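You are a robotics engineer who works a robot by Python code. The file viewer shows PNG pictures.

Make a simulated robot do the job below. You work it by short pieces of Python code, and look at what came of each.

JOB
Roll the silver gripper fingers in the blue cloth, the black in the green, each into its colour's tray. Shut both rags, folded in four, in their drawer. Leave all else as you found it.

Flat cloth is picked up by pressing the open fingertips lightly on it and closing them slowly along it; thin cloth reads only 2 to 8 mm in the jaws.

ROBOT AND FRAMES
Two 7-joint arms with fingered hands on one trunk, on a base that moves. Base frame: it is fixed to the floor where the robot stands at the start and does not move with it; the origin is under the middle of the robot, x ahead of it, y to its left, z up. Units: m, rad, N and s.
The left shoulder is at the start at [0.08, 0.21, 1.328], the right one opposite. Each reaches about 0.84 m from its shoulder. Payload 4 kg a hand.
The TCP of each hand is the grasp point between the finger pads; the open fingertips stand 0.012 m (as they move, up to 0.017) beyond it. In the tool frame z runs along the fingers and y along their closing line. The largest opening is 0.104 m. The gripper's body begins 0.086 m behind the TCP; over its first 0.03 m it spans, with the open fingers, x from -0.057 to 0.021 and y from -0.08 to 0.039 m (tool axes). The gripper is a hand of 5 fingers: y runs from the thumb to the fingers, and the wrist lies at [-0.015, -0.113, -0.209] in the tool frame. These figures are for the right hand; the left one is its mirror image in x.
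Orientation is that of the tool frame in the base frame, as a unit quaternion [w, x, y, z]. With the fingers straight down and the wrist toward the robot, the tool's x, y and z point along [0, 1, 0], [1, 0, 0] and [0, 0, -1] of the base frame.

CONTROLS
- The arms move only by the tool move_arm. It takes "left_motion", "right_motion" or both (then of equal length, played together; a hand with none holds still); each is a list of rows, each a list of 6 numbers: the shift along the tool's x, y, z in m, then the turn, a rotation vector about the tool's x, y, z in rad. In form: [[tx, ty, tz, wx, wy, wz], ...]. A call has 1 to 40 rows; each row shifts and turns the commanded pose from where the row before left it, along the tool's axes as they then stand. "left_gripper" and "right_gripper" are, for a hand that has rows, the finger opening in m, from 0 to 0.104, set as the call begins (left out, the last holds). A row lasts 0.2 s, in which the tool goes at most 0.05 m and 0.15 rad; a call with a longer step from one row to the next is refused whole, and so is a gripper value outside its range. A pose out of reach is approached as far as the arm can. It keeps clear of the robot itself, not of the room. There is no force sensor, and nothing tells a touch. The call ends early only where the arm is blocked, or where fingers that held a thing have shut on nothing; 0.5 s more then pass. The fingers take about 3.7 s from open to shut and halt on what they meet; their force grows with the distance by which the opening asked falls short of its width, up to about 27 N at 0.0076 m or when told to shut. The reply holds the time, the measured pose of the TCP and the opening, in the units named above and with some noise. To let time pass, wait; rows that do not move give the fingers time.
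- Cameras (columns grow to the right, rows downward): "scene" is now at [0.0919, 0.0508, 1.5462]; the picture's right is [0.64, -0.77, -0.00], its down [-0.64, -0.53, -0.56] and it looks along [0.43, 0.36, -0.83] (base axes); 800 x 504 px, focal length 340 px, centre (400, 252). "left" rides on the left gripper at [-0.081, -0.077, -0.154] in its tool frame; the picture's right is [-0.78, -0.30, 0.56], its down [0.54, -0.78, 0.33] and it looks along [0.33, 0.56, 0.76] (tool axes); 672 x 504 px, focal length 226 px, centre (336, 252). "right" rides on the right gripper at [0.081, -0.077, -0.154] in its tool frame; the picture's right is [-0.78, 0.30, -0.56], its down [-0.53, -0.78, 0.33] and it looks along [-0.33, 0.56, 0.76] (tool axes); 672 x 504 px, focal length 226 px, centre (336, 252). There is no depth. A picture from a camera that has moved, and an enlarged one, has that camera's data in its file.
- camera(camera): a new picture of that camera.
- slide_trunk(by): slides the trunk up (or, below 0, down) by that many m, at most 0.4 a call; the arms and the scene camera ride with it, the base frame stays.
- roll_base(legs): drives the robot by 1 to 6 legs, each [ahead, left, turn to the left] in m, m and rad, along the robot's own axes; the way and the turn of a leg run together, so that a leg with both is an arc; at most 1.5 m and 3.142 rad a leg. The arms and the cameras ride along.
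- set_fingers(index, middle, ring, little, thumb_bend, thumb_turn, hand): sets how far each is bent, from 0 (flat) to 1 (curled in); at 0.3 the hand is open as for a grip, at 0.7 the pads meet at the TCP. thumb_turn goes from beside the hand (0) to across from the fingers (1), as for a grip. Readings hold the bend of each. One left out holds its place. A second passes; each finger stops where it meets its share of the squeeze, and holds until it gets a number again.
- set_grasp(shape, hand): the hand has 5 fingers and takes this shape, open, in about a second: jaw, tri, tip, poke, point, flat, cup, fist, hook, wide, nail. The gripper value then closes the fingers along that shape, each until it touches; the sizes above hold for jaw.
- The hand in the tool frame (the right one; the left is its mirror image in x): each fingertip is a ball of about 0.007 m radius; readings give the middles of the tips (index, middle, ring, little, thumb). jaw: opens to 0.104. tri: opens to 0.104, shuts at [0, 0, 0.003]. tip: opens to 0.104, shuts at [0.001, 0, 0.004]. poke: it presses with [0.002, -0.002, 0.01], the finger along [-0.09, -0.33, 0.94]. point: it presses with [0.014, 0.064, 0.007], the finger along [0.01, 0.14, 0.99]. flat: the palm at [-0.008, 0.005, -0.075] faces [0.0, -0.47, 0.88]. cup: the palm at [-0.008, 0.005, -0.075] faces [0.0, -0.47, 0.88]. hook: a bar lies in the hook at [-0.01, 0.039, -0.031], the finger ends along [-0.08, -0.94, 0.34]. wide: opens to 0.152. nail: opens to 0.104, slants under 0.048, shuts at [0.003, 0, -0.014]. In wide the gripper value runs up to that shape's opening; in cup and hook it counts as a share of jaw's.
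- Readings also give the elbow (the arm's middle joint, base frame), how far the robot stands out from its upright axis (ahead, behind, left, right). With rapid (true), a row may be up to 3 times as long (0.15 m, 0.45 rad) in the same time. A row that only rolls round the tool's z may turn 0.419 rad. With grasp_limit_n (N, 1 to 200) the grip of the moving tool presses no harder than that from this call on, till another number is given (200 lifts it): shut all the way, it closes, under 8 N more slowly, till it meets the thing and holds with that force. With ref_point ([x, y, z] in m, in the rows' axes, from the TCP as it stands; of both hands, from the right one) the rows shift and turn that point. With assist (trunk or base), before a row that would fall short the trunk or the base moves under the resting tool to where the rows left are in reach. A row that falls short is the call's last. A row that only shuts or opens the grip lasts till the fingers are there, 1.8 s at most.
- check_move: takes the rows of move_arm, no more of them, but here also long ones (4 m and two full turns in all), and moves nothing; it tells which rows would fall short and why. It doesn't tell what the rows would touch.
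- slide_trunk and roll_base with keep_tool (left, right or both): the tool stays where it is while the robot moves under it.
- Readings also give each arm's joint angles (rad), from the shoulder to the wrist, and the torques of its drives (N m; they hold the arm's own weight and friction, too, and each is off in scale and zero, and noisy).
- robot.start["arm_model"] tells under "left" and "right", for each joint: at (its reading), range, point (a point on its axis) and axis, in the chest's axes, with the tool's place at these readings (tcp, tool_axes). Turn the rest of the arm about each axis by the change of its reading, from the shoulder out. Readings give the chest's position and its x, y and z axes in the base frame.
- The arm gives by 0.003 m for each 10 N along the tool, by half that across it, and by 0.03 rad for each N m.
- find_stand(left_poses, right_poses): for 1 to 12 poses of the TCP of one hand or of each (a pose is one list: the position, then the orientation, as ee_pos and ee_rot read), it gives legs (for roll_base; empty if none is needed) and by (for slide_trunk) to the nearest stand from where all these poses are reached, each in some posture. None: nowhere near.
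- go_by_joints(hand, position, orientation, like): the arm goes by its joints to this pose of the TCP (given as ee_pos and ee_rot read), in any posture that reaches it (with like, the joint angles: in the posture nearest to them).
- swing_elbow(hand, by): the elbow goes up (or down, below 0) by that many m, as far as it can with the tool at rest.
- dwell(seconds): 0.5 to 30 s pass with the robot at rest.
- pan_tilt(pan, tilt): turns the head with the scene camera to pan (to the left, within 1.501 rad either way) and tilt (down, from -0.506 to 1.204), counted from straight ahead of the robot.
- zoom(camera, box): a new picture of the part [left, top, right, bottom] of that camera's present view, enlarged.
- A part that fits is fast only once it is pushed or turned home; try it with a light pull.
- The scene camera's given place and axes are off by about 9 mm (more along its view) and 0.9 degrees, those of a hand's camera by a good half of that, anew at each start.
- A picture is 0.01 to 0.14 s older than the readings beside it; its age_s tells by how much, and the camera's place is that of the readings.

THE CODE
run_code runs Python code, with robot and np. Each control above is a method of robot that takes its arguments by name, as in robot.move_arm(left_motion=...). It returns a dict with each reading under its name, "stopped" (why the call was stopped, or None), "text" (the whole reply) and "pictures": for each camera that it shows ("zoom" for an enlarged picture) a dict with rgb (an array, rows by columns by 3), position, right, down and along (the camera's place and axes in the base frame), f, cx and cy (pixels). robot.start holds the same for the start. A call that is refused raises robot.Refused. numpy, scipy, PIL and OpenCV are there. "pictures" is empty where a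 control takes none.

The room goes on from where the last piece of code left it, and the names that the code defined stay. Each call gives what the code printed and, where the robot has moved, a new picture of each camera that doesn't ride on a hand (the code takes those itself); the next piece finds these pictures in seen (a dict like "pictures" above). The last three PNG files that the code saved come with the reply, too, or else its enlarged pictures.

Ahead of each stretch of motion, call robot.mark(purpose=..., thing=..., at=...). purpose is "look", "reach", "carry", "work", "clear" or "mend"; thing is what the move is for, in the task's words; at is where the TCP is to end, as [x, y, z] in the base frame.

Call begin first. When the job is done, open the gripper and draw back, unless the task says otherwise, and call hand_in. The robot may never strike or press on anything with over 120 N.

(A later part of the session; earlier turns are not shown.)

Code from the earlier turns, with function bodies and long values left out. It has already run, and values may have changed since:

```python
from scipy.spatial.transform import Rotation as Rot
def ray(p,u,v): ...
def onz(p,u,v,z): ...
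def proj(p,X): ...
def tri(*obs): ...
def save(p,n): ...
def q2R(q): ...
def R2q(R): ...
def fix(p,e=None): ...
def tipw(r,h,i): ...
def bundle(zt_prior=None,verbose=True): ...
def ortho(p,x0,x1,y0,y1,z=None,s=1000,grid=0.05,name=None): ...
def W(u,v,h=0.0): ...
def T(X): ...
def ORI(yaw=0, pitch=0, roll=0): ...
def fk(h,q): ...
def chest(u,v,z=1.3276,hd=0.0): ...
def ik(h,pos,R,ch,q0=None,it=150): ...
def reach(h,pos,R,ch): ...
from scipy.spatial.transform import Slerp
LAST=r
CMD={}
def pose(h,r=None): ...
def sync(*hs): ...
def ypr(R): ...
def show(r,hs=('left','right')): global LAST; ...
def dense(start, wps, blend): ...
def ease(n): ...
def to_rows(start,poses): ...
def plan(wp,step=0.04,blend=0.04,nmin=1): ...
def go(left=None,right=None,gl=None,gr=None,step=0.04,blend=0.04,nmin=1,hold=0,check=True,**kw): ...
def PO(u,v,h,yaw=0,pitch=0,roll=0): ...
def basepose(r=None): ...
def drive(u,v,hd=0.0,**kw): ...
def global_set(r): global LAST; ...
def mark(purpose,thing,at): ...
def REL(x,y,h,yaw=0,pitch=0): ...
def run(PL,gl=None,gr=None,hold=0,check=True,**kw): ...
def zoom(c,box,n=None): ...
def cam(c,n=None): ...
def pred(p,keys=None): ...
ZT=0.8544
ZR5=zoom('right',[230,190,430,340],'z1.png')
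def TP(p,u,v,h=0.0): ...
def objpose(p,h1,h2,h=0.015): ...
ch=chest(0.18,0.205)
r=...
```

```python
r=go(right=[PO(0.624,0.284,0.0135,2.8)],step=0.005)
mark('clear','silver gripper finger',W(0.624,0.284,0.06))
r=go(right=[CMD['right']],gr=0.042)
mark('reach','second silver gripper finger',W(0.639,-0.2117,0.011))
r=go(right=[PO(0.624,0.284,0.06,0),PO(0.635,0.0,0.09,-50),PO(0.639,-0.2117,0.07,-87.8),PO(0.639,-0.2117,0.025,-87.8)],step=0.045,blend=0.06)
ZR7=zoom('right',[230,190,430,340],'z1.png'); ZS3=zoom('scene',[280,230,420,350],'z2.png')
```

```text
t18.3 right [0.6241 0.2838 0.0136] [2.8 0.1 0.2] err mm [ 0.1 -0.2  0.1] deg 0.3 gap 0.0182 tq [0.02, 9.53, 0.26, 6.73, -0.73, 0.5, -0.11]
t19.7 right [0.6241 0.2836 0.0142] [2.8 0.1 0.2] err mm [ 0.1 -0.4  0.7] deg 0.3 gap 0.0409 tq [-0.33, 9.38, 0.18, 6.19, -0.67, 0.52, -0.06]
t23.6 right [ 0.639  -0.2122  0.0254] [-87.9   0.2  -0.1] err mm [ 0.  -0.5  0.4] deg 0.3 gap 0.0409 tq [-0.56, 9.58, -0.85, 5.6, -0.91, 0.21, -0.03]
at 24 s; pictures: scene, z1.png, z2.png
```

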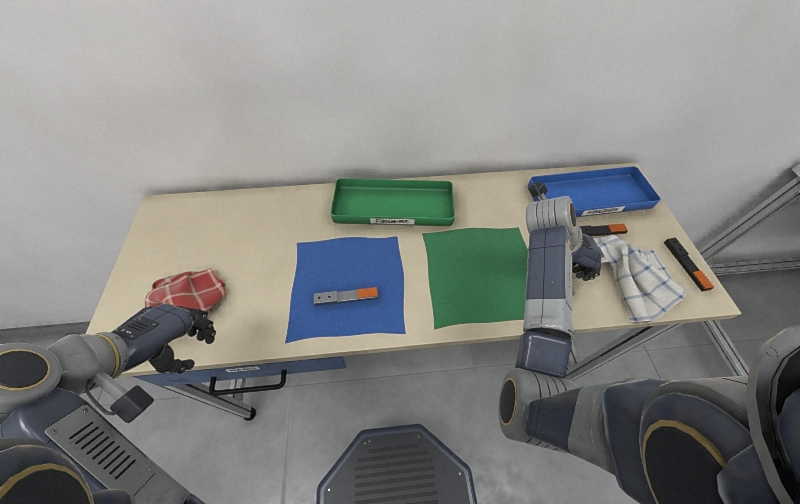

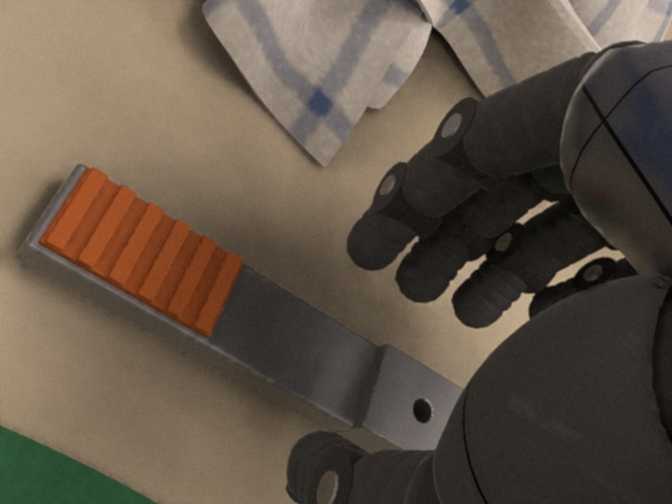

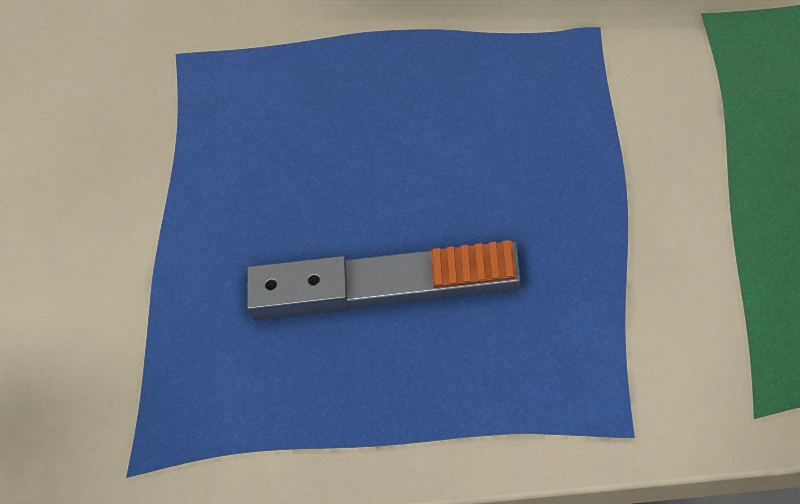

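```python
print('S1',TP(ZS3,248,266,.017),TP(ZS3,247,308,.017),TP(ZS3,517,240,.013),TP(ZS3,520,279,.013))
print('S2',TP(ZR7,423,410,.015),TP(ZR7,82,164,.011),TP(ZR7,28,241,.011),TP(ZR7,386,345,.015),TP(ZR7,360,424,.015))
r=go(right=[PO(0.639,-0.2117,0.0112,-87.8)],step=0.007)
r=go(right=[CMD['right']],gr=0.0)
print(r['right_fingertips'],r['right_bend'])
ZR8=zoom('right',[230,190,430,340],'z1.png')
```

```text
S1 [0.6303 0.3453 0.017 ] [0.6063 0.3449 0.017 ] [0.634  0.2054 0.013 ] [0.6112 0.2053 0.013 ]
S2 [ 0.6092 -0.2117  0.015 ] [ 0.7144 -0.2193  0.011 ] [ 0.7142 -0.1971  0.011 ] [ 0.6261 -0.2217  0.015 ] [ 0.6258 -0.1993  0.015 ]
t24.4 right [ 0.6386 -0.212   0.011 ] [-87.9   0.2  -0.1] err mm [-0.4 -0.3 -0.2] deg 0.3 gap 0.0409 tq [-0.42, 8.6, -0.71, 6.15, -0.81, 0.33, -0.03]
t25.9 right [ 0.6385 -0.212   0.0111] [-87.9   0.2  -0.1] err mm [-0.5 -0.3 -0.1] deg 0.3 gap 0.0175 tq [-0.45, 8.78, -0.81, 6.02, -0.84, 0.31, -0.01]
[[0.0061, 0.016, 0.0036], [-0.0116, 0.0161, 0.0042], [-0.0268, 0.014, 0.0014], [-0.0429, 0.0124, -0.012], [0.0013, -0.0188, 0.0031]] [0.62, 0.64, 0.64, 0.68, 0.62, 1.0]
at 26 s; pictures: scene, z1.png
```

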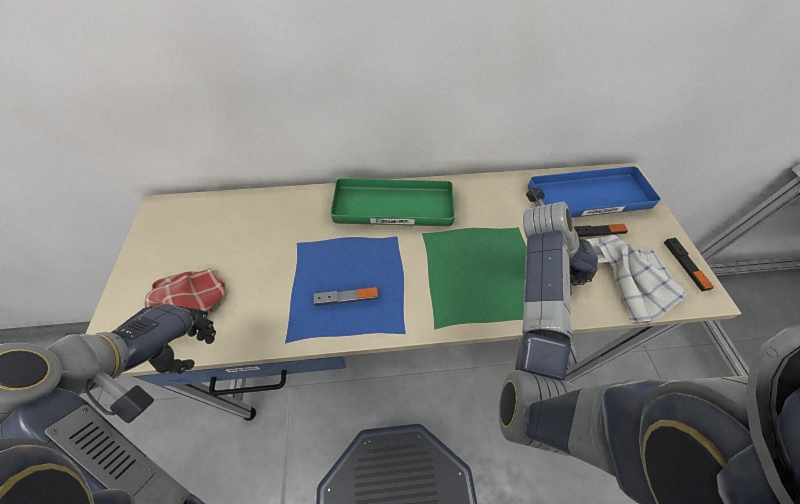

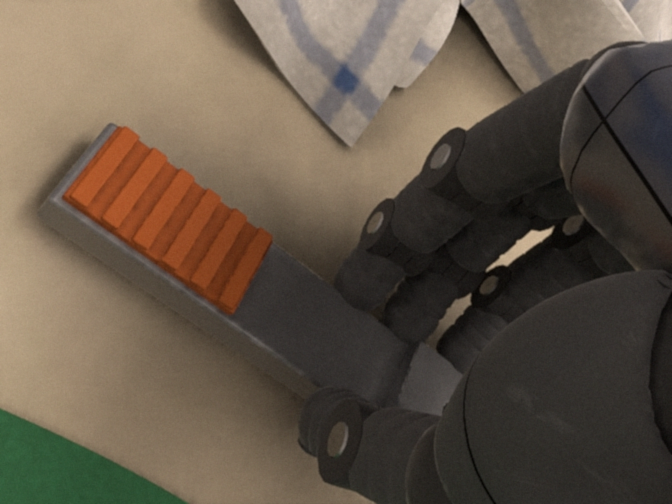

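```python
def intool(h,Xt,r=None):
    p,R=pose(h,r); return R.T@(W(*Xt)-p)
a=intool('right',TP(ZR8,112,123,.011));b=intool('right',TP(ZR8,53,198,.011));c=intool('right',TP(ZR8,417,343,.015));d=intool('right',TP(ZR8,312,383,.011))
print(a,b,c,d, np.degrees(np.arctan2((a-c)[1],(a-c)[0])),np.degrees(np.arctan2((b-d)[1],(b-d)[0])))
mark('carry','second silver gripper finger',W(0.648,0.27,0.018))
r=go(right=[PO(0.639,-0.2117,0.06,-87.8),PO(0.65,0.0,0.09,-45,-8),PO(0.652,0.269,0.07,3.5,-20),PO(0.652,0.269,0.035,3.5,-20)],step=0.04,blend=0.06)
ZR9=zoom('right',[200,170,440,350],'z1.png');  L3=zoom('left',[360,70,500,175],'z2.png')
```

```text
[ 0.075   0.0146 -0.    ] [ 0.0766 -0.0076 -0.0001] [-0.0131  0.0065 -0.0038] [ 0.0084 -0.0145  0.    ] 5.219276873010787 5.745837858729586
t30.4 right [0.6521 0.2688 0.035 ] [  3.2 -20.3   0. ] err mm [ 0.1 -0.2 -0. ] deg 0.4 gap 0.0164 tq [-0.1, 12.56, 0.2, 6.5, -0.28, 0.37, -0.08]
at 30 s; pictures: scene, z1.png, z2.png
```

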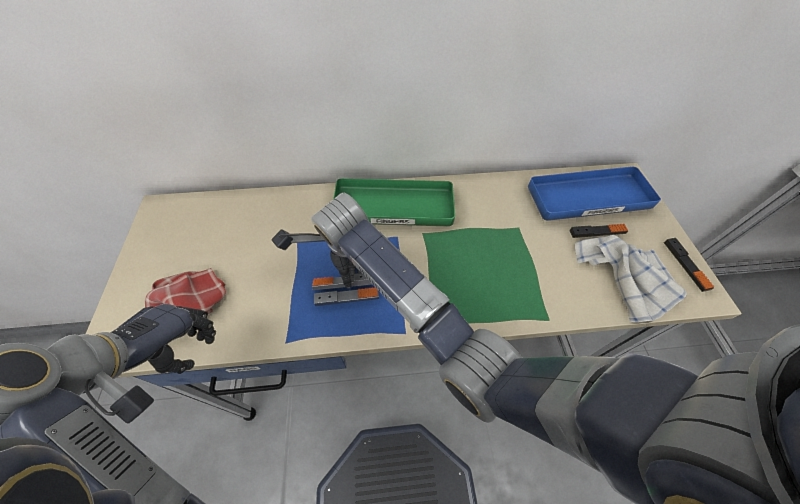

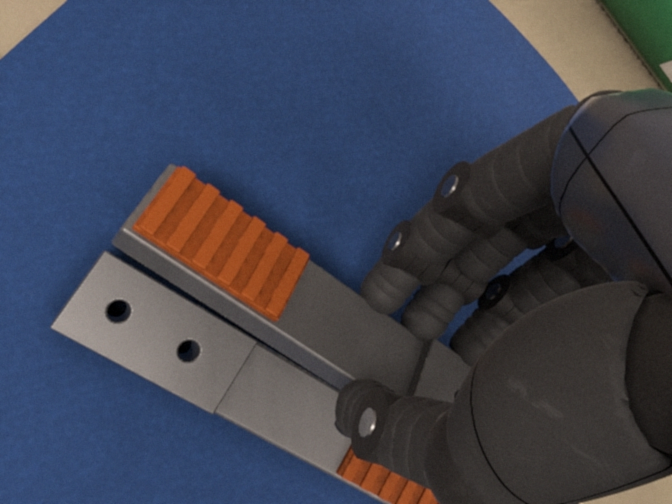

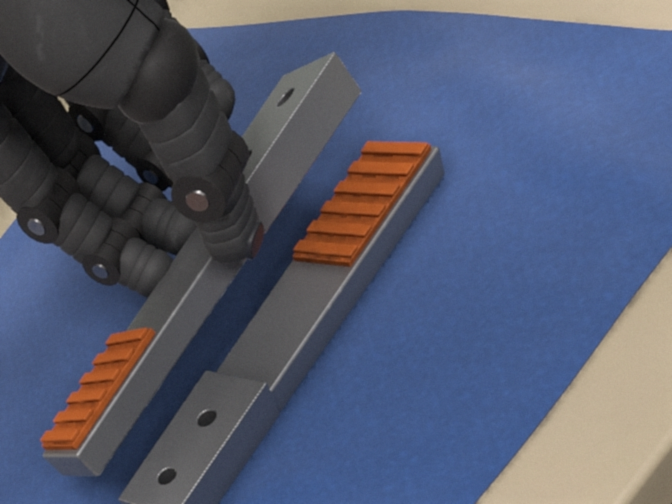

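```python
ZS4=zoom('scene',[300,255,400,318],'z1.png')
def TRI(*obs):
    Xw,res=tri(*[(fix(p),u,v) for p,u,v in obs]); return T(Xw),[x.tolist() for x in res]
print(TRI((ZR9,121,229),(L3,77,452)),TRI((ZR9,112,243),(L3,99,477)),TRI((ZR9,172,164),(L3,43,452)))
print('S1',TRI((ZR9,118,311),(L3,167,476)),TRI((ZR9,188,351),(L3,206,418)),TRI((ZR9,257,343),(L3,206,371)),TP(ZR9,105,251,.017),TP(L3,438,148,.013))
print(LAST['right_fingertips'])
```

```text
(array([0.6378, 0.3457, 0.0369]), [[0.7, 1.3], [-0.9, 0.8]]) (array([0.6345, 0.3455, 0.0253]), [[-0.0, -0.0], [0.1, 0.0]]) (array([0.6594, 0.3453, 0.0286]), [[0.6, 1.1], [-0.8, 0.6]])
S1 (array([0.6206, 0.3332, 0.0144]), [[0.3, 0.5], [-0.3, 0.4]]) (array([0.6212, 0.3113, 0.0147]), [[0.2, 0.2], [-0.1, 0.3]]) (array([0.6333, 0.2956, 0.0144]), [[-0.0, -0.1], [0.1, 0.0]]) [0.6321 0.3454 0.017 ] [0.61   0.2077 0.013 ]
[[0.0061, 0.016, 0.0036], [-0.0103, 0.016, 0.0051], [-0.0282, 0.0154, 0.0005], [-0.0429, 0.0124, -0.012], [0.0013, -0.0188, 0.0031]]
at 30 s; pictures: z1.png
```

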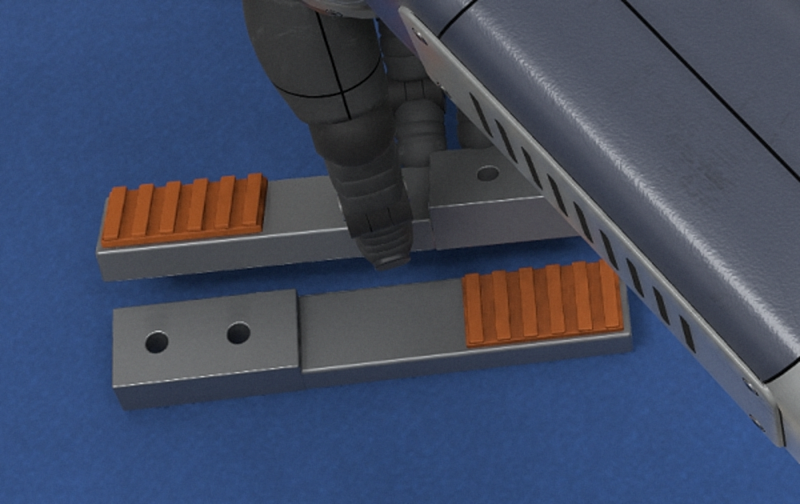

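```python
r=go(right=[PO(0.6538,0.269,0.0187,4.2,-20)],step=0.007)
mark('clear','second silver gripper finger',W(0.655,0.269,0.06))
r=go(right=[PO(0.6538,0.269,0.021,4.2,-20)],gr=0.032,nmin=4)
L3=zoom('left',[360,70,500,175],'z2.png')
```

```text
t31.5 right [0.6545 0.2688 0.0195] [  3.7 -20.3  -0.1] err mm [ 0.7 -0.2  0.8] deg 0.6 gap 0.0164 tq [-0.29, 12.71, 0.1, 6.47, -0.28, 0.44, -0.05]
t33.3 right [0.6541 0.2686 0.0218] [  3.7 -20.3  -0.1] err mm [ 0.3 -0.4  0.8] deg 0.6 gap 0.0308 tq [-0.35, 12.59, 0.12, 6.11, -0.27, 0.31, -0.1]
at 33 s; pictures: scene, z2.png
```

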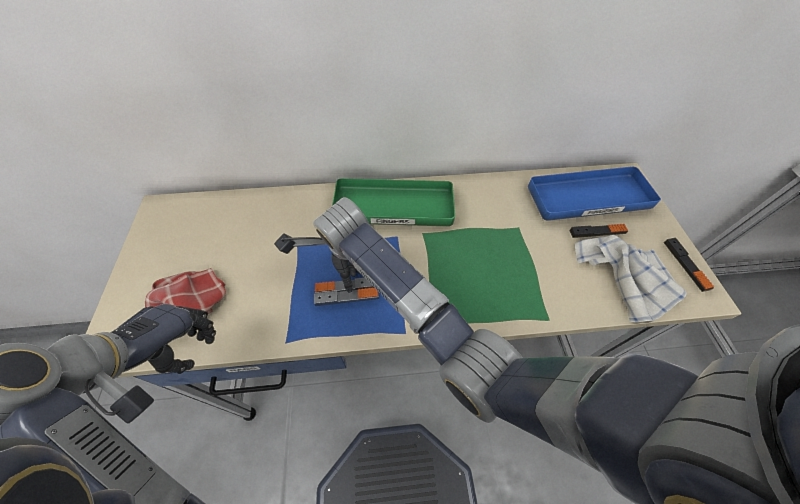

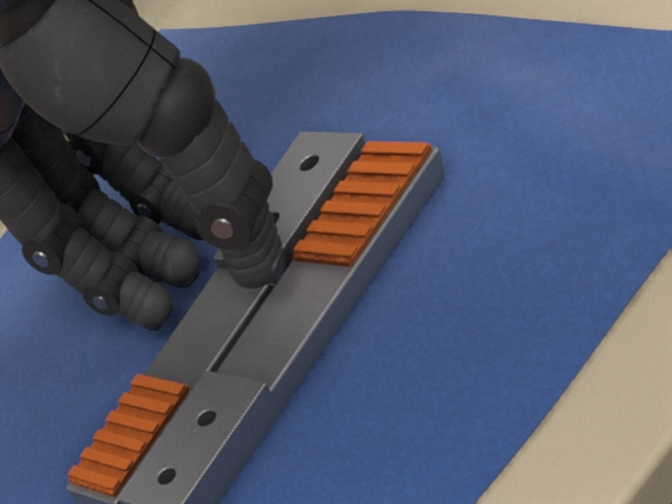

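```python
mark('reach','blue cloth',W(0.552,0.178,0.01))
r=go(left=[PO(0.54,0.41,0.08,-20,1),PO(0.557,0.3795,0.05,-20,1),PO(0.557,0.3795,0.0145,-20,1)],
     right=[PO(0.655,0.265,0.055,5,-17),PO(0.57,0.185,0.06,18,-2),PO(0.552,0.1775,0.045,20,1),PO(0.552,0.1775,0.0145,20,1)],step=0.03,blend=0.03)
ZRa=zoom('right',[200,190,440,370],'z1.png'); ZLa=zoom('left',[232,190,472,370],'z2.png')
print(r['left_fingertips'],r['right_fingertips'])
```

```text
t36.0 left [0.5562 0.3795 0.0144] [-20.    1.    0.2] err mm [-0.8  0.  -0.1] deg 0.2 gap 0.0297 tq [-0.08, 2.27, -0.13, 6.14, 0.38, 0.7, 0.03]
t36.0 right [0.5524 0.1768 0.0148] [19.9  0.9  0. ] err mm [ 0.4 -0.7  0.3] deg 0.1 gap 0.0308 tq [-0.44, 4.54, -0.21, 6.52, -0.21, 0.78, -0.05]
[[-0.0061, 0.0223, 0.004], [0.0114, 0.0221, 0.0037], [0.0277, 0.022, 0.0002], [0.0425, 0.0252, -0.0125], [0.0001, -0.0215, 0.0031]] [[0.0057, 0.0225, 0.0048], [-0.011, 0.0232, 0.0041], [-0.0281, 0.024, 0.001], [-0.0428, 0.0253, -0.0125], [-0.0002, -0.0256, 0.0025]]
at 36 s; pictures: scene, z1.png, z2.png
```

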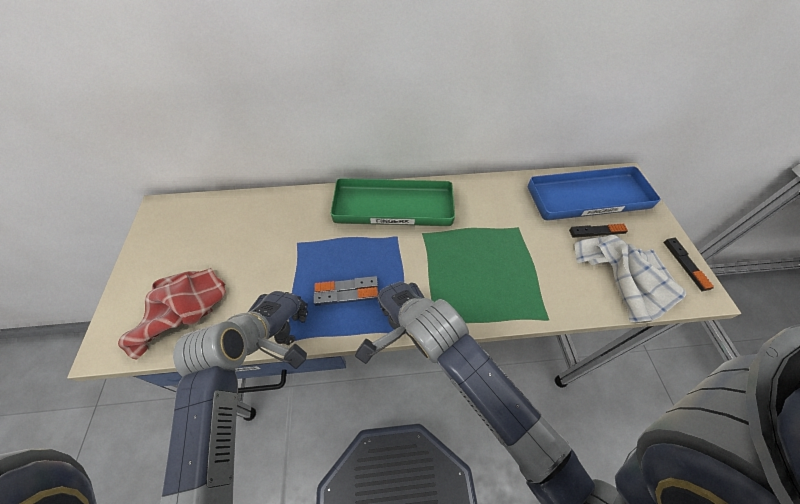

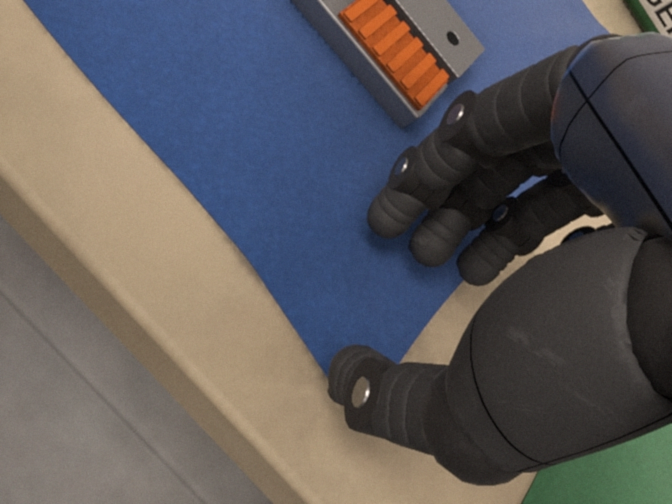

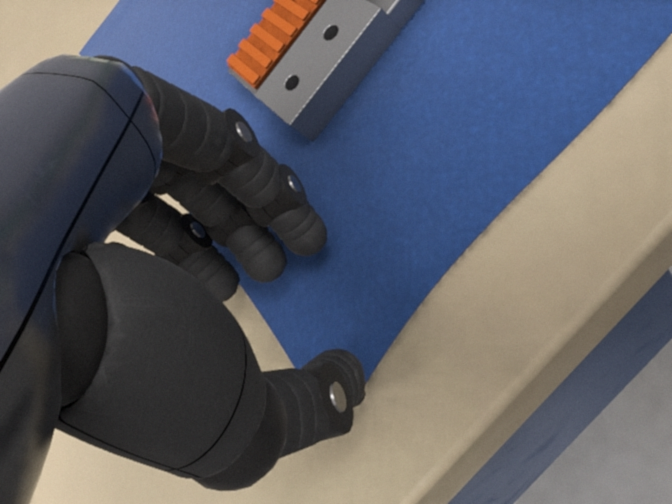

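```python
def fwd(h,d,dz=0):
    p,R=CMD[h]; y=R[:,1].copy(); y[2]=0; y/=np.linalg.norm(y); return (p+y*d+np.array([0,0,dz]),R)
r=go(left=[PO(0.558,0.379,0.0095,-20,1.2)],right=[PO(0.555,0.178,0.0095,20,2.7)],step=0.004)
```

```text
t37.2 left [0.5581 0.3792 0.0099] [-20.    1.    0.2] err mm [0.1 0.2 0.4] deg 0.3 gap 0.0297 tq [-0.09, 1.76, -0.13, 5.96, 0.39, 0.8, 0.01]
t37.2 right [0.5559 0.1784 0.0097] [19.9  2.7  0.2] err mm [0.9 0.4 0.2] deg 0.2 gap 0.0308 tq [-0.11, 4.36, -0.04, 6.37, -0.14, 0.91, -0.11]
at 37 s; pictures: scene
```

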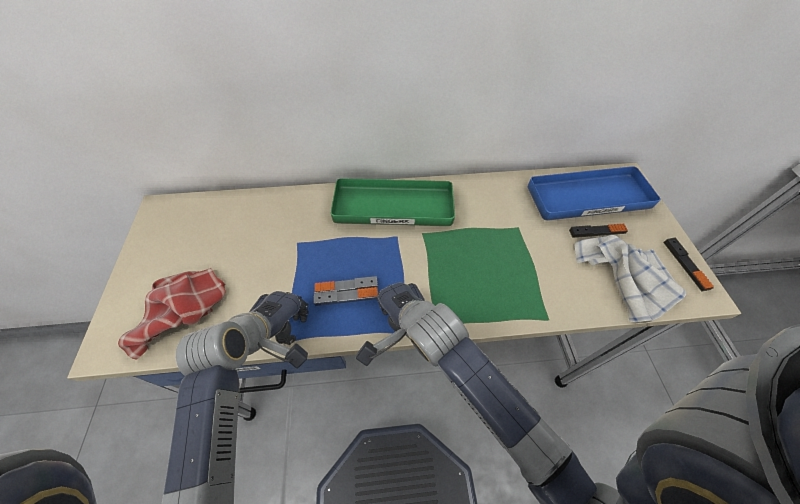

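```python
r=go(left=[fwd('left',0,-0.0015)],right=[fwd('right',0,-0.0015)])
print(r['left_fingertips'],r['right_fingertips'])
ZRa=zoom('right',[280,230,400,350],'z1.png'); ZLa=zoom('left',[272,230,392,350],'z2.png')
```

```text
t37.9 left [0.5577 0.3794 0.0084] [-20.    1.    0.2] err mm [-0.3  0.4  0.4] deg 0.3 gap 0.0297 tq [-0.15, 1.81, -0.2, 5.97, 0.37, 0.73, 0.03]
t37.9 right [0.5559 0.1785 0.0091] [19.8  2.6  0.2] err mm [0.9 0.5 1.1] deg 0.3 gap 0.0311 tq [-0.45, 4.0, -0.21, 5.79, -0.11, 0.65, -0.09]
[[-0.0061, 0.0223, 0.004], [0.0114, 0.0221, 0.0037], [0.0277, 0.022, 0.0002], [0.0425, 0.0252, -0.0125], [0.0001, -0.0215, 0.0031]] [[0.0057, 0.0225, 0.0048], [-0.011, 0.0232, 0.0041], [-0.0281, 0.024, 0.001], [-0.0428, 0.0253, -0.0125], [-0.0002, -0.0256, 0.0025]]
at 38 s; pictures: scene, z1.png, z2.png
```

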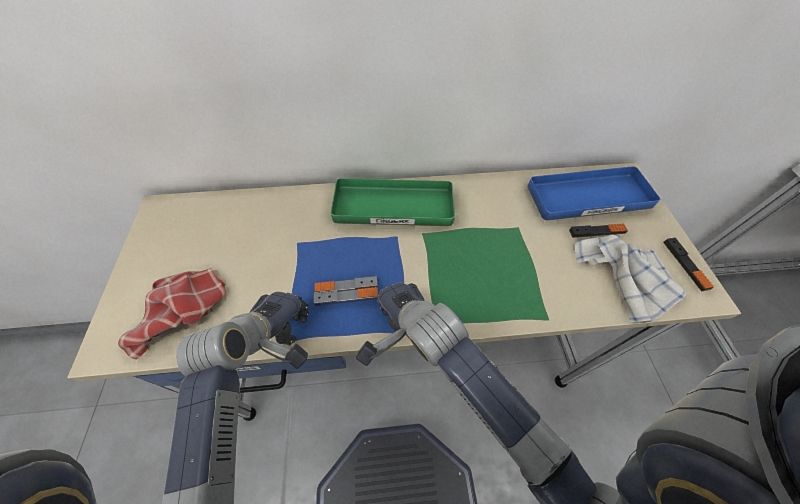

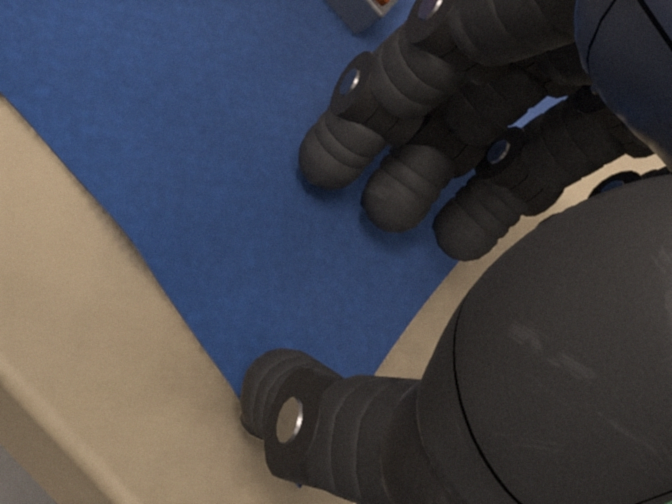

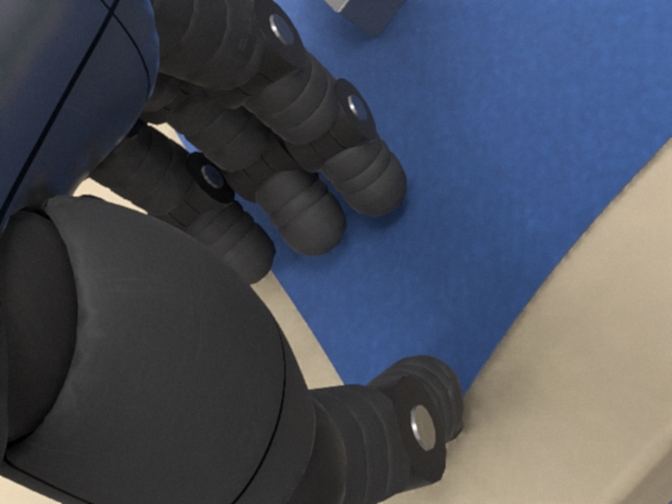

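```python
r=go(left=[fwd('left',0,-0.0013)])
def linrows(h,goal,n):
    p,R=CMD[h]; sl=Slerp([0,1],Rot.from_matrix([R,goal[1]]))
    return [(p+(goal[0]-p)*t,sl(t).as_matrix()) for t in np.arange(1,n+1)/n]
r=run({h:linrows(h,fwd(h,0.012),5) for h in ('left','right')},gl=0.0,gr=0.0,hold=2,grasp_limit_n=14)
print(r['left_fingertips'],r['right_fingertips'])
ZRa=zoom('right',[240,210,420,390],'z1.png'); ZLa=zoom('left',[252,210,432,390],'z2.png')
```

```text
t38.6 left [0.5575 0.3788 0.0078] [-20.    1.    0.2] err mm [-0.5 -0.2  1.1] deg 0.3 gap 0.0297 tq [-0.27, 1.8, -0.26, 5.04, 0.23, 0.41, 0.06]
t40.5 left [0.5691 0.3749 0.0086] [-20.1   1.2   0.2] err mm [-0.2  0.   1.9] deg 0.2 gap 0.0 tq [-0.12, 1.52, -0.05, 4.23, 0.15, 0.52, -0.04]
t40.5 right [0.5663 0.1821 0.0088] [19.8  2.6  0.3] err mm [-0.   0.   0.8] deg 0.3 gap 0.0 tq [-0.24, 3.42, -0.01, 5.7, -0.33, 0.7, -0.07]
[[-0.0057, 0.0014, 0.0041], [0.0109, 0.0011, 0.0049], [0.0284, 0.0005, 0.0011], [0.0425, 0.0006, -0.0121], [-0.0008, -0.0064, 0.0037]] [[0.005, 0.0057, 0.0055], [-0.0107, 0.0036, 0.0041], [-0.0275, 0.0, 0.0013], [-0.0429, 0.001, -0.012], [-0.0007, -0.0071, 0.0037]]
at 41 s; pictures: scene, z1.png, z2.png
```

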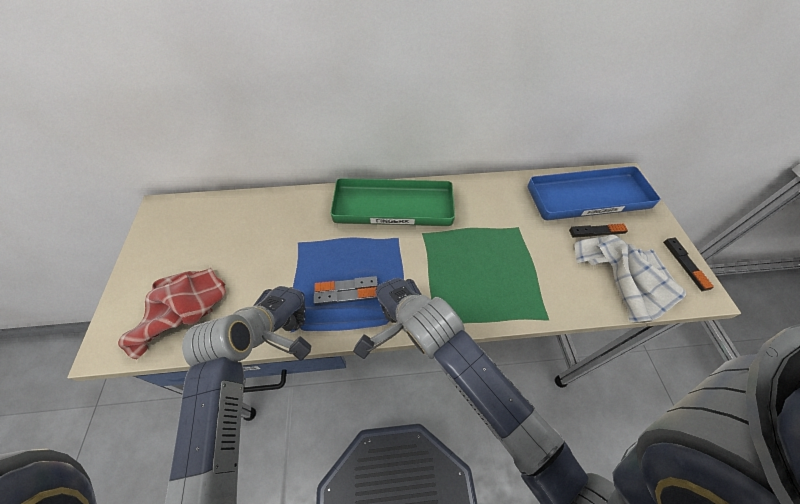

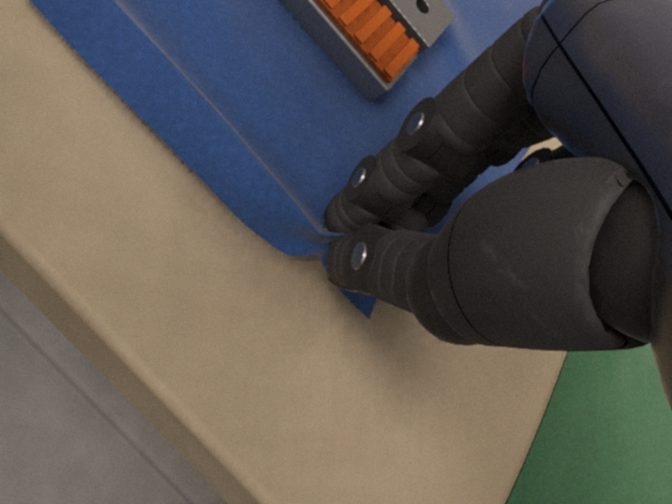

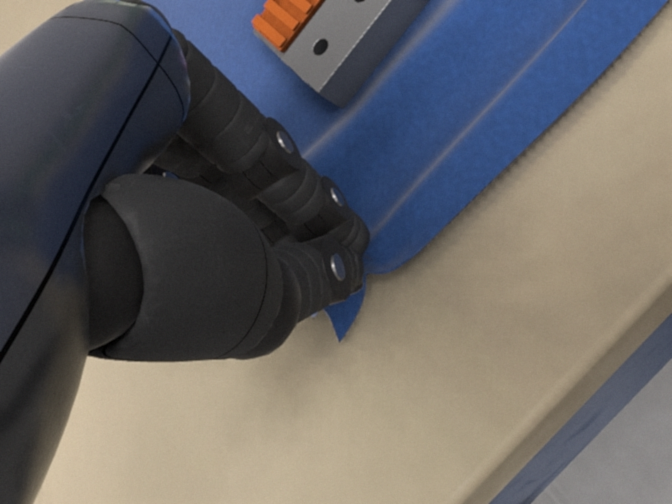

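```python
mark('work','blue cloth',W(0.645,0.18,0.028))
r=go(left=[PO(0.575,0.377,0.03,-20,-2),PO(0.60,0.378,0.047,-20,-10)],right=[PO(0.573,0.18,0.03,20,-2),PO(0.60,0.179,0.047,20,-10)],step=0.015,blend=0.02)
ZRa=cam('right','z1.png'); ZLa=cam('left','z2.png'); ZS=zoom('scene',[260,225,440,345],'z3.png')
```

```text
t42.7 left [0.5996 0.3779 0.0471] [-19.9 -10.1  -0.3] err mm [-0.4 -0.1  0.1] deg 0.3 gap 0.0 tq [-0.15, 4.87, 0.05, 5.66, 0.26, 0.69, -0.02]
t42.7 right [0.6006 0.1793 0.0471] [ 19.7 -10.   -0.1] err mm [0.6 0.3 0.1] deg 0.3 gap 0.0 tq [-0.4, 7.02, -0.03, 6.18, -0.23, 0.69, -0.03]
at 44 s; pictures: scene, z1.png, z2.png, z3.png
```

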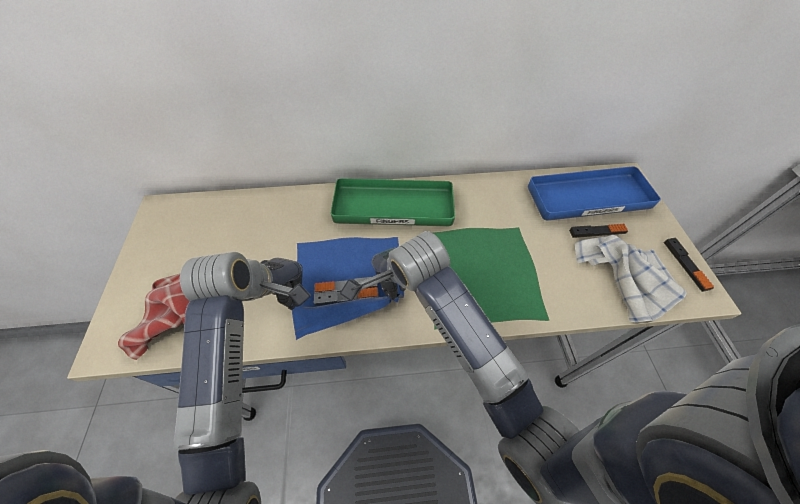

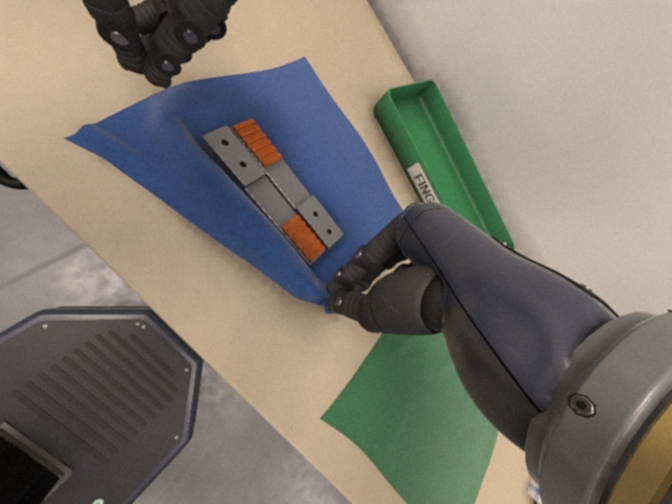

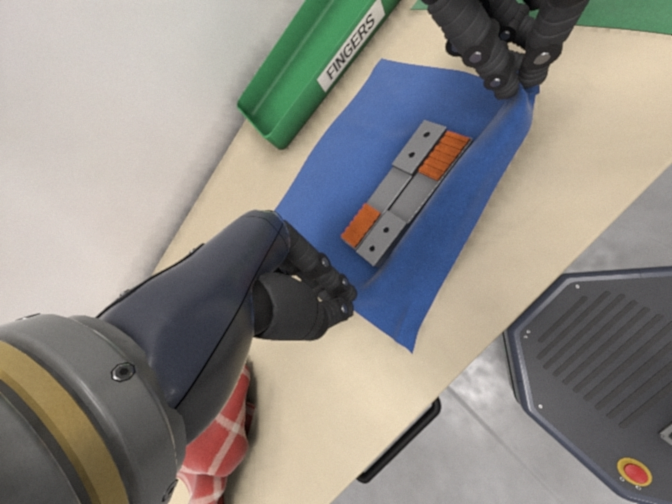

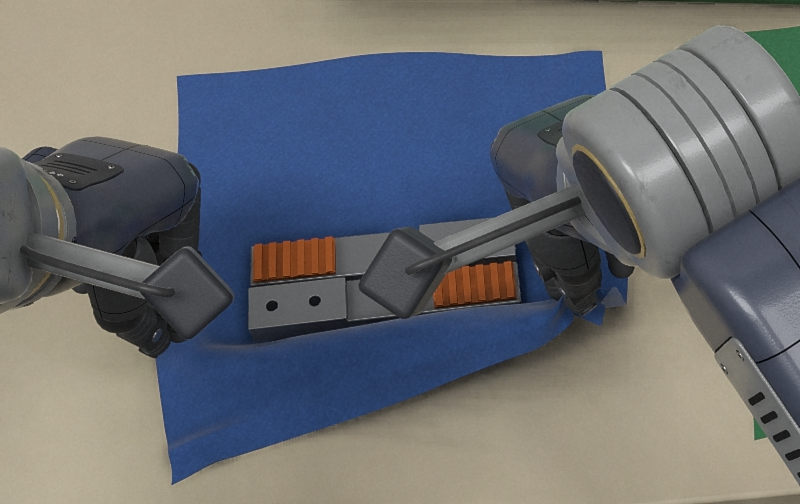

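```python
ZRa=zoom('right',[40,60,360,340],'z1.png'); ZLa=zoom('left',[300,40,600,380],'z2.png'); ZLb=zoom('left',[460,30,580,150],'z3.png')
print(LAST['left_fingertips'],LAST['right_fingertips'],LAST['left_bend'],LAST['right_bend'])
```

```text
[[-0.0057, 0.0014, 0.0041], [0.0113, 0.0026, 0.0042], [0.0281, 0.0029, 0.0006], [0.0418, 0.0047, -0.0123], [0.0022, -0.0072, 0.0043]] [[0.0043, 0.005, 0.005], [-0.0109, 0.0035, 0.0041], [-0.0282, -0.0015, 0.0003], [-0.0429, 0.001, -0.012], [-0.0015, -0.0059, 0.0037]] [0.7, 0.71, 0.71, 0.71, 0.7, 1.0] [0.67, 0.71, 0.72, 0.72, 0.7, 1.0]
at 47 s; pictures: z1.png, z2.png, z3.png
```

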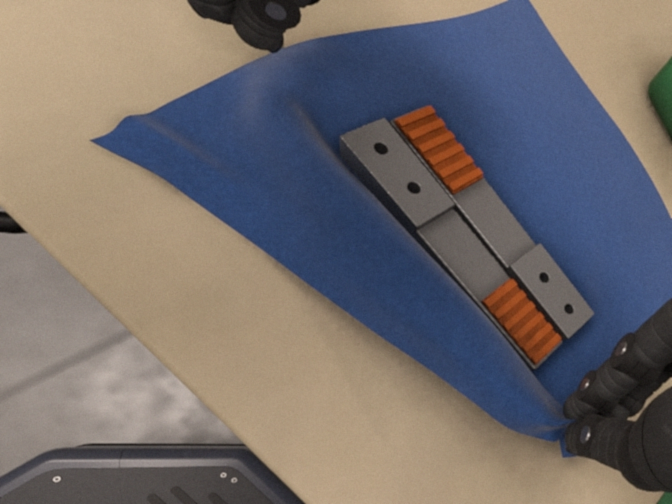

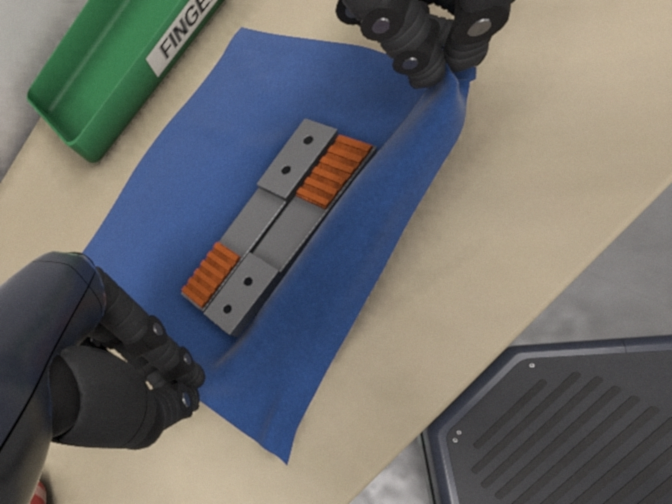

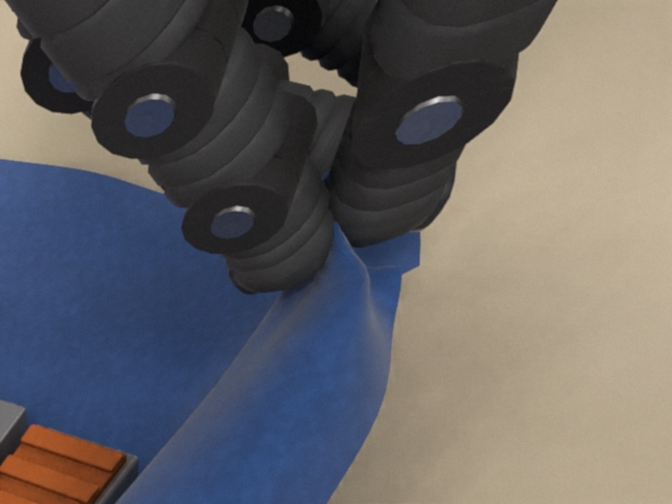

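```python
print(TRI((ZRa,91,141),(ZLa,288,464),(ZS,172,485)))
def curve_tri(p1,pts1,p2,pts2):
    # for each point of picture 1, where its ray crosses the polyline in picture 2
    q1,q2=fix(p1),fix(p2); pts2=np.array(pts2,float); out=[]
    seg=np.concatenate([np.linspace(pts2[i],pts2[i+1],40) for i in range(len(pts2)-1)])
    for u,v in pts1:
        hs=np.linspace(-0.01,0.25,1000); Xs=np.array([onz(q1,u,v,ZT+h) for h in hs]); uv=proj(q2,Xs)
        D=np.linalg.norm(uv[:,None]-seg[None],axis=2).min(1); i=D.argmin(); out.append((T(Xs[i]),round(D[i],1)))
    return out
for o in curve_tri(ZS,[(230,456),(300,432),(400,395),(500,358)],ZRa,[(91,141),(165,180),(240,235),(320,292),(430,370),(520,432),(560,440)]): print(o)
print('side')
for o in curve_tri(ZS,[(168,440),(163,400),(157,365)],ZRa,[(91,141),(112,131),(128,116),(150,113),(210,82),(280,50),(350,32)]): print(o)
print('objs',TP(ZLa,227,309,.015),TP(ZLa,248,282,.015),TP(ZLa,308,140,.015),TP(ZLa,287,170,.015))
```

```text
(array([ 0.5356,  0.3831, -0.0032]), [[0.4, 0.6], [0.0, 0.5], [-0.1, -0.4]])
(array([0.5462, 0.3546, 0.0002]), np.float64(0.3))
(array([0.5525, 0.319 , 0.0074]), np.float64(0.6))
(array([0.5624, 0.2681, 0.0189]), np.float64(0.9))
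(array([0.5736, 0.2174, 0.0272]), np.float64(0.8))
side
(array([ 0.5581,  0.3861, -0.0012]), np.float64(0.4))
(array([0.5792, 0.3898, 0.0002]), np.float64(0.4))
(array([ 0.5995,  0.3947, -0.0014]), np.float64(0.2))
objs [0.6211 0.3337 0.015 ] [0.6214 0.3119 0.015 ] [0.6504 0.2178 0.015 ] [0.6492 0.2397 0.015 ]
at 47 s; pictures: none, as the robot has not moved
```

```python
mark('mend','blue cloth',W(0.574,0.369,0.008))
r=go(left=[PO(0.585,0.373,0.045,-12,-4),PO(0.574,0.369,0.032,-6,1.2)],gl=0.044,step=0.01,nmin=7)
r=go(left=[PO(0.574,0.369,0.0075,-6,1.2)],step=0.008)
print(r['left_fingertips'])
ZLa=zoom('left',[252,210,432,390],'z1.png')
```

```text
t49.7 left [0.5737 0.369  0.0322] [-6.2  1.3 -0. ] err mm [-0.3  0.   0.2] deg 0.2 gap 0.0444 tq [-0.28, 2.57, -0.15, 5.79, 0.0, 0.86, 0.03]
t50.9 left [0.5736 0.3687 0.0079] [-6.3  1.1 -0. ] err mm [-0.4 -0.3  0.4] deg 0.3 gap 0.0444 tq [0.07, 2.46, 0.12, 5.27, 0.09, 0.75, -0.03]
[[-0.0065, 0.0297, 0.0045], [0.0114, 0.0287, 0.0039], [0.0279, 0.0299, -0.0001], [0.0434, 0.0304, -0.0113], [0.0007, -0.0298, 0.003]]
at 51 s; pictures: scene, z1.png
```

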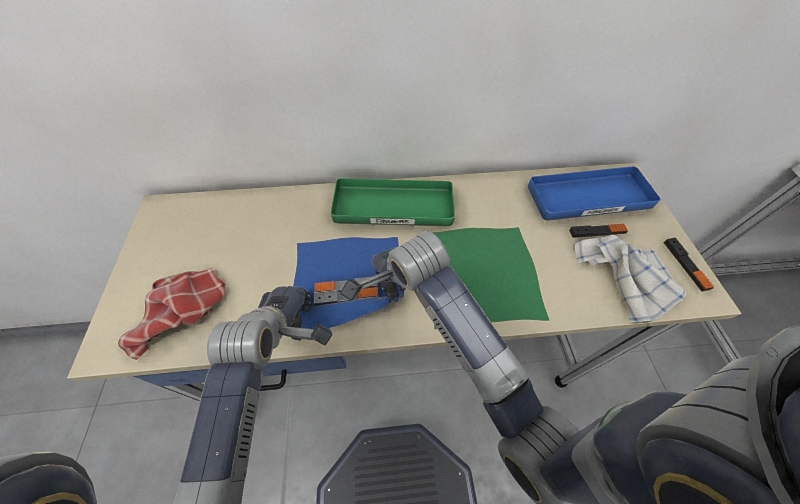

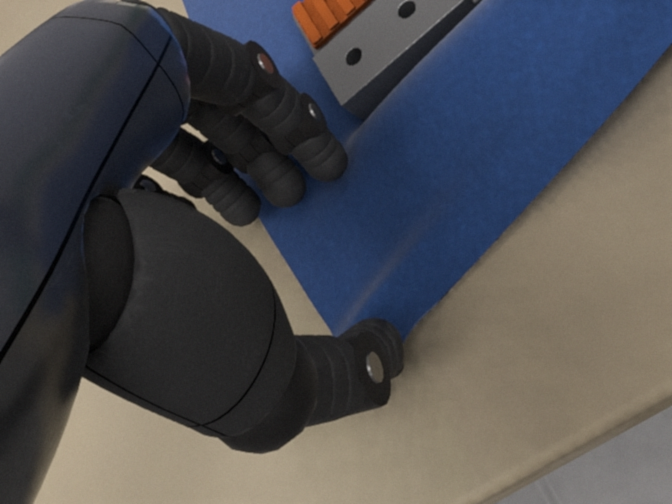

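```python
r=run({'left':linrows('left',fwd('left',0.017,0.0004),8)},gl=0.0,hold=2,grasp_limit_n=14)
print(r['left_fingertips'])
ZRa=zoom('right',[60,40,240,200],'z1.png')
r=go(left=[PO(0.594,0.371,0.03,-10,-4)],step=0.008)
print(r['left_fingertips'])
ZRb=zoom('right',[60,20,380,340],'z2.png'); ZLa=cam('left','z3.png')
```

```text
t53.4 left [0.5904 0.3669 0.0082] [-6.2  1.1 -0. ] err mm [-0.5 -0.4  0.3] deg 0.2 gap 0.0 tq [-0.12, 2.21, -0.13, 5.32, -0.02, 0.77, -0.02]
[[-0.0056, 0.0037, 0.0035], [0.011, 0.0028, 0.0038], [0.0283, 0.0002, 0.0016], [0.0431, 0.0019, -0.0131], [0.001, -0.0078, 0.0039]]
t55.2 left [0.5933 0.3714 0.0296] [-9.8 -3.8 -0.3] err mm [-0.7  0.4 -0.4] deg 0.4 gap 0.0 tq [0.16, 4.43, 0.14, 6.03, 0.16, 0.67, -0.02]
[[-0.0062, 0.0036, 0.0039], [0.011, 0.0028, 0.0038], [0.0283, 0.0002, 0.0016], [0.0431, 0.0019, -0.0131], [0.0005, -0.0081, 0.0027]]
at 55 s; pictures: scene, z1.png, z2.png, z3.png
```

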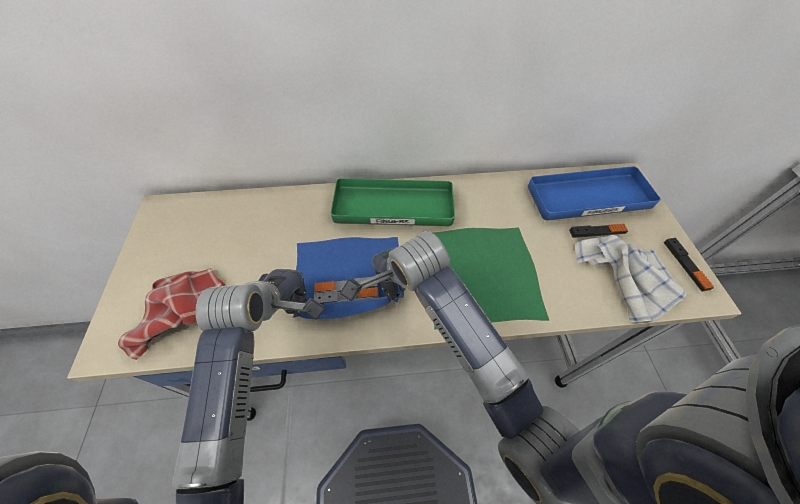

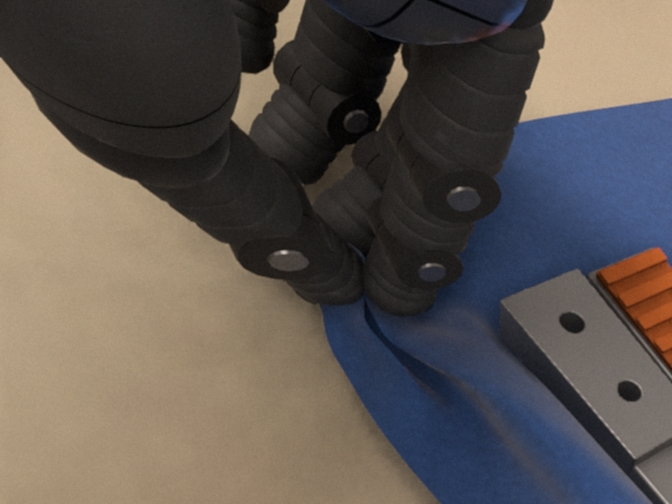

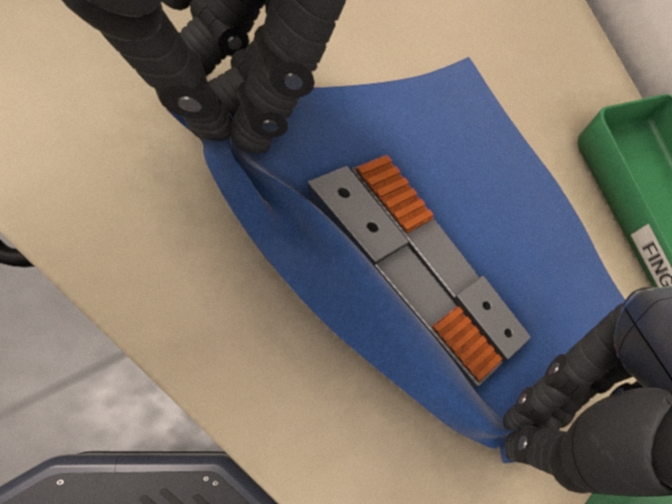

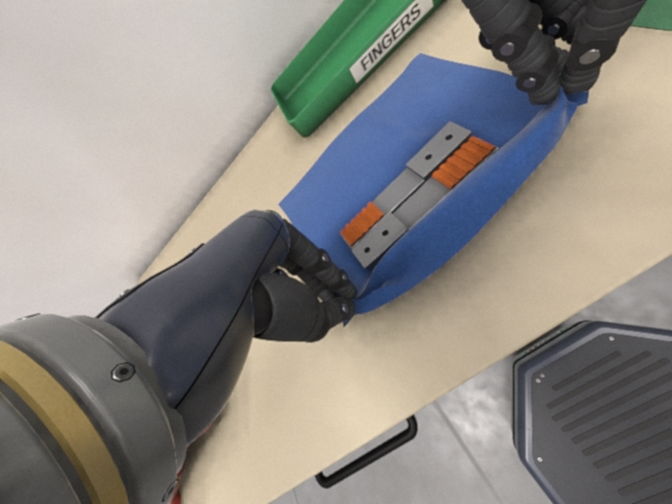

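```python
mark('work','blue cloth',W(0.65,0.175,0.028))
r=go(left=[PO(0.606,0.381,0.046,-16,-12),PO(0.630,0.385,0.043,-18,-20),PO(0.650,0.385,0.028,-18,-28)],
     right=[PO(0.610,0.177,0.048,20,-13),PO(0.631,0.175,0.043,19,-20),PO(0.651,0.175,0.028,18,-28)],step=0.014,blend=0.02)
ZRb=cam('right','z1.png'); ZLa=cam('left','z2.png');ZS=zoom('scene',[260,225,440,345],'z3.png')
```

```text
t58.4 left [0.6494 0.3833 0.0286] [-18.2 -27.9  -0.1] err mm [-0.6 -1.7  0.6] deg 0.2 gap 0.0 tq [1.42, 8.92, 0.94, 5.49, -1.02, 0.21, -0.19]
t58.4 right [0.6513 0.1769 0.0286] [ 17.9 -27.8   0.4] err mm [0.3 1.9 0.6] deg 0.4 gap 0.0 tq [1.04, 10.76, 0.5, 5.8, -1.08, -0.04, -0.23]
at 58 s; pictures: scene, z1.png, z2.png, z3.png
```

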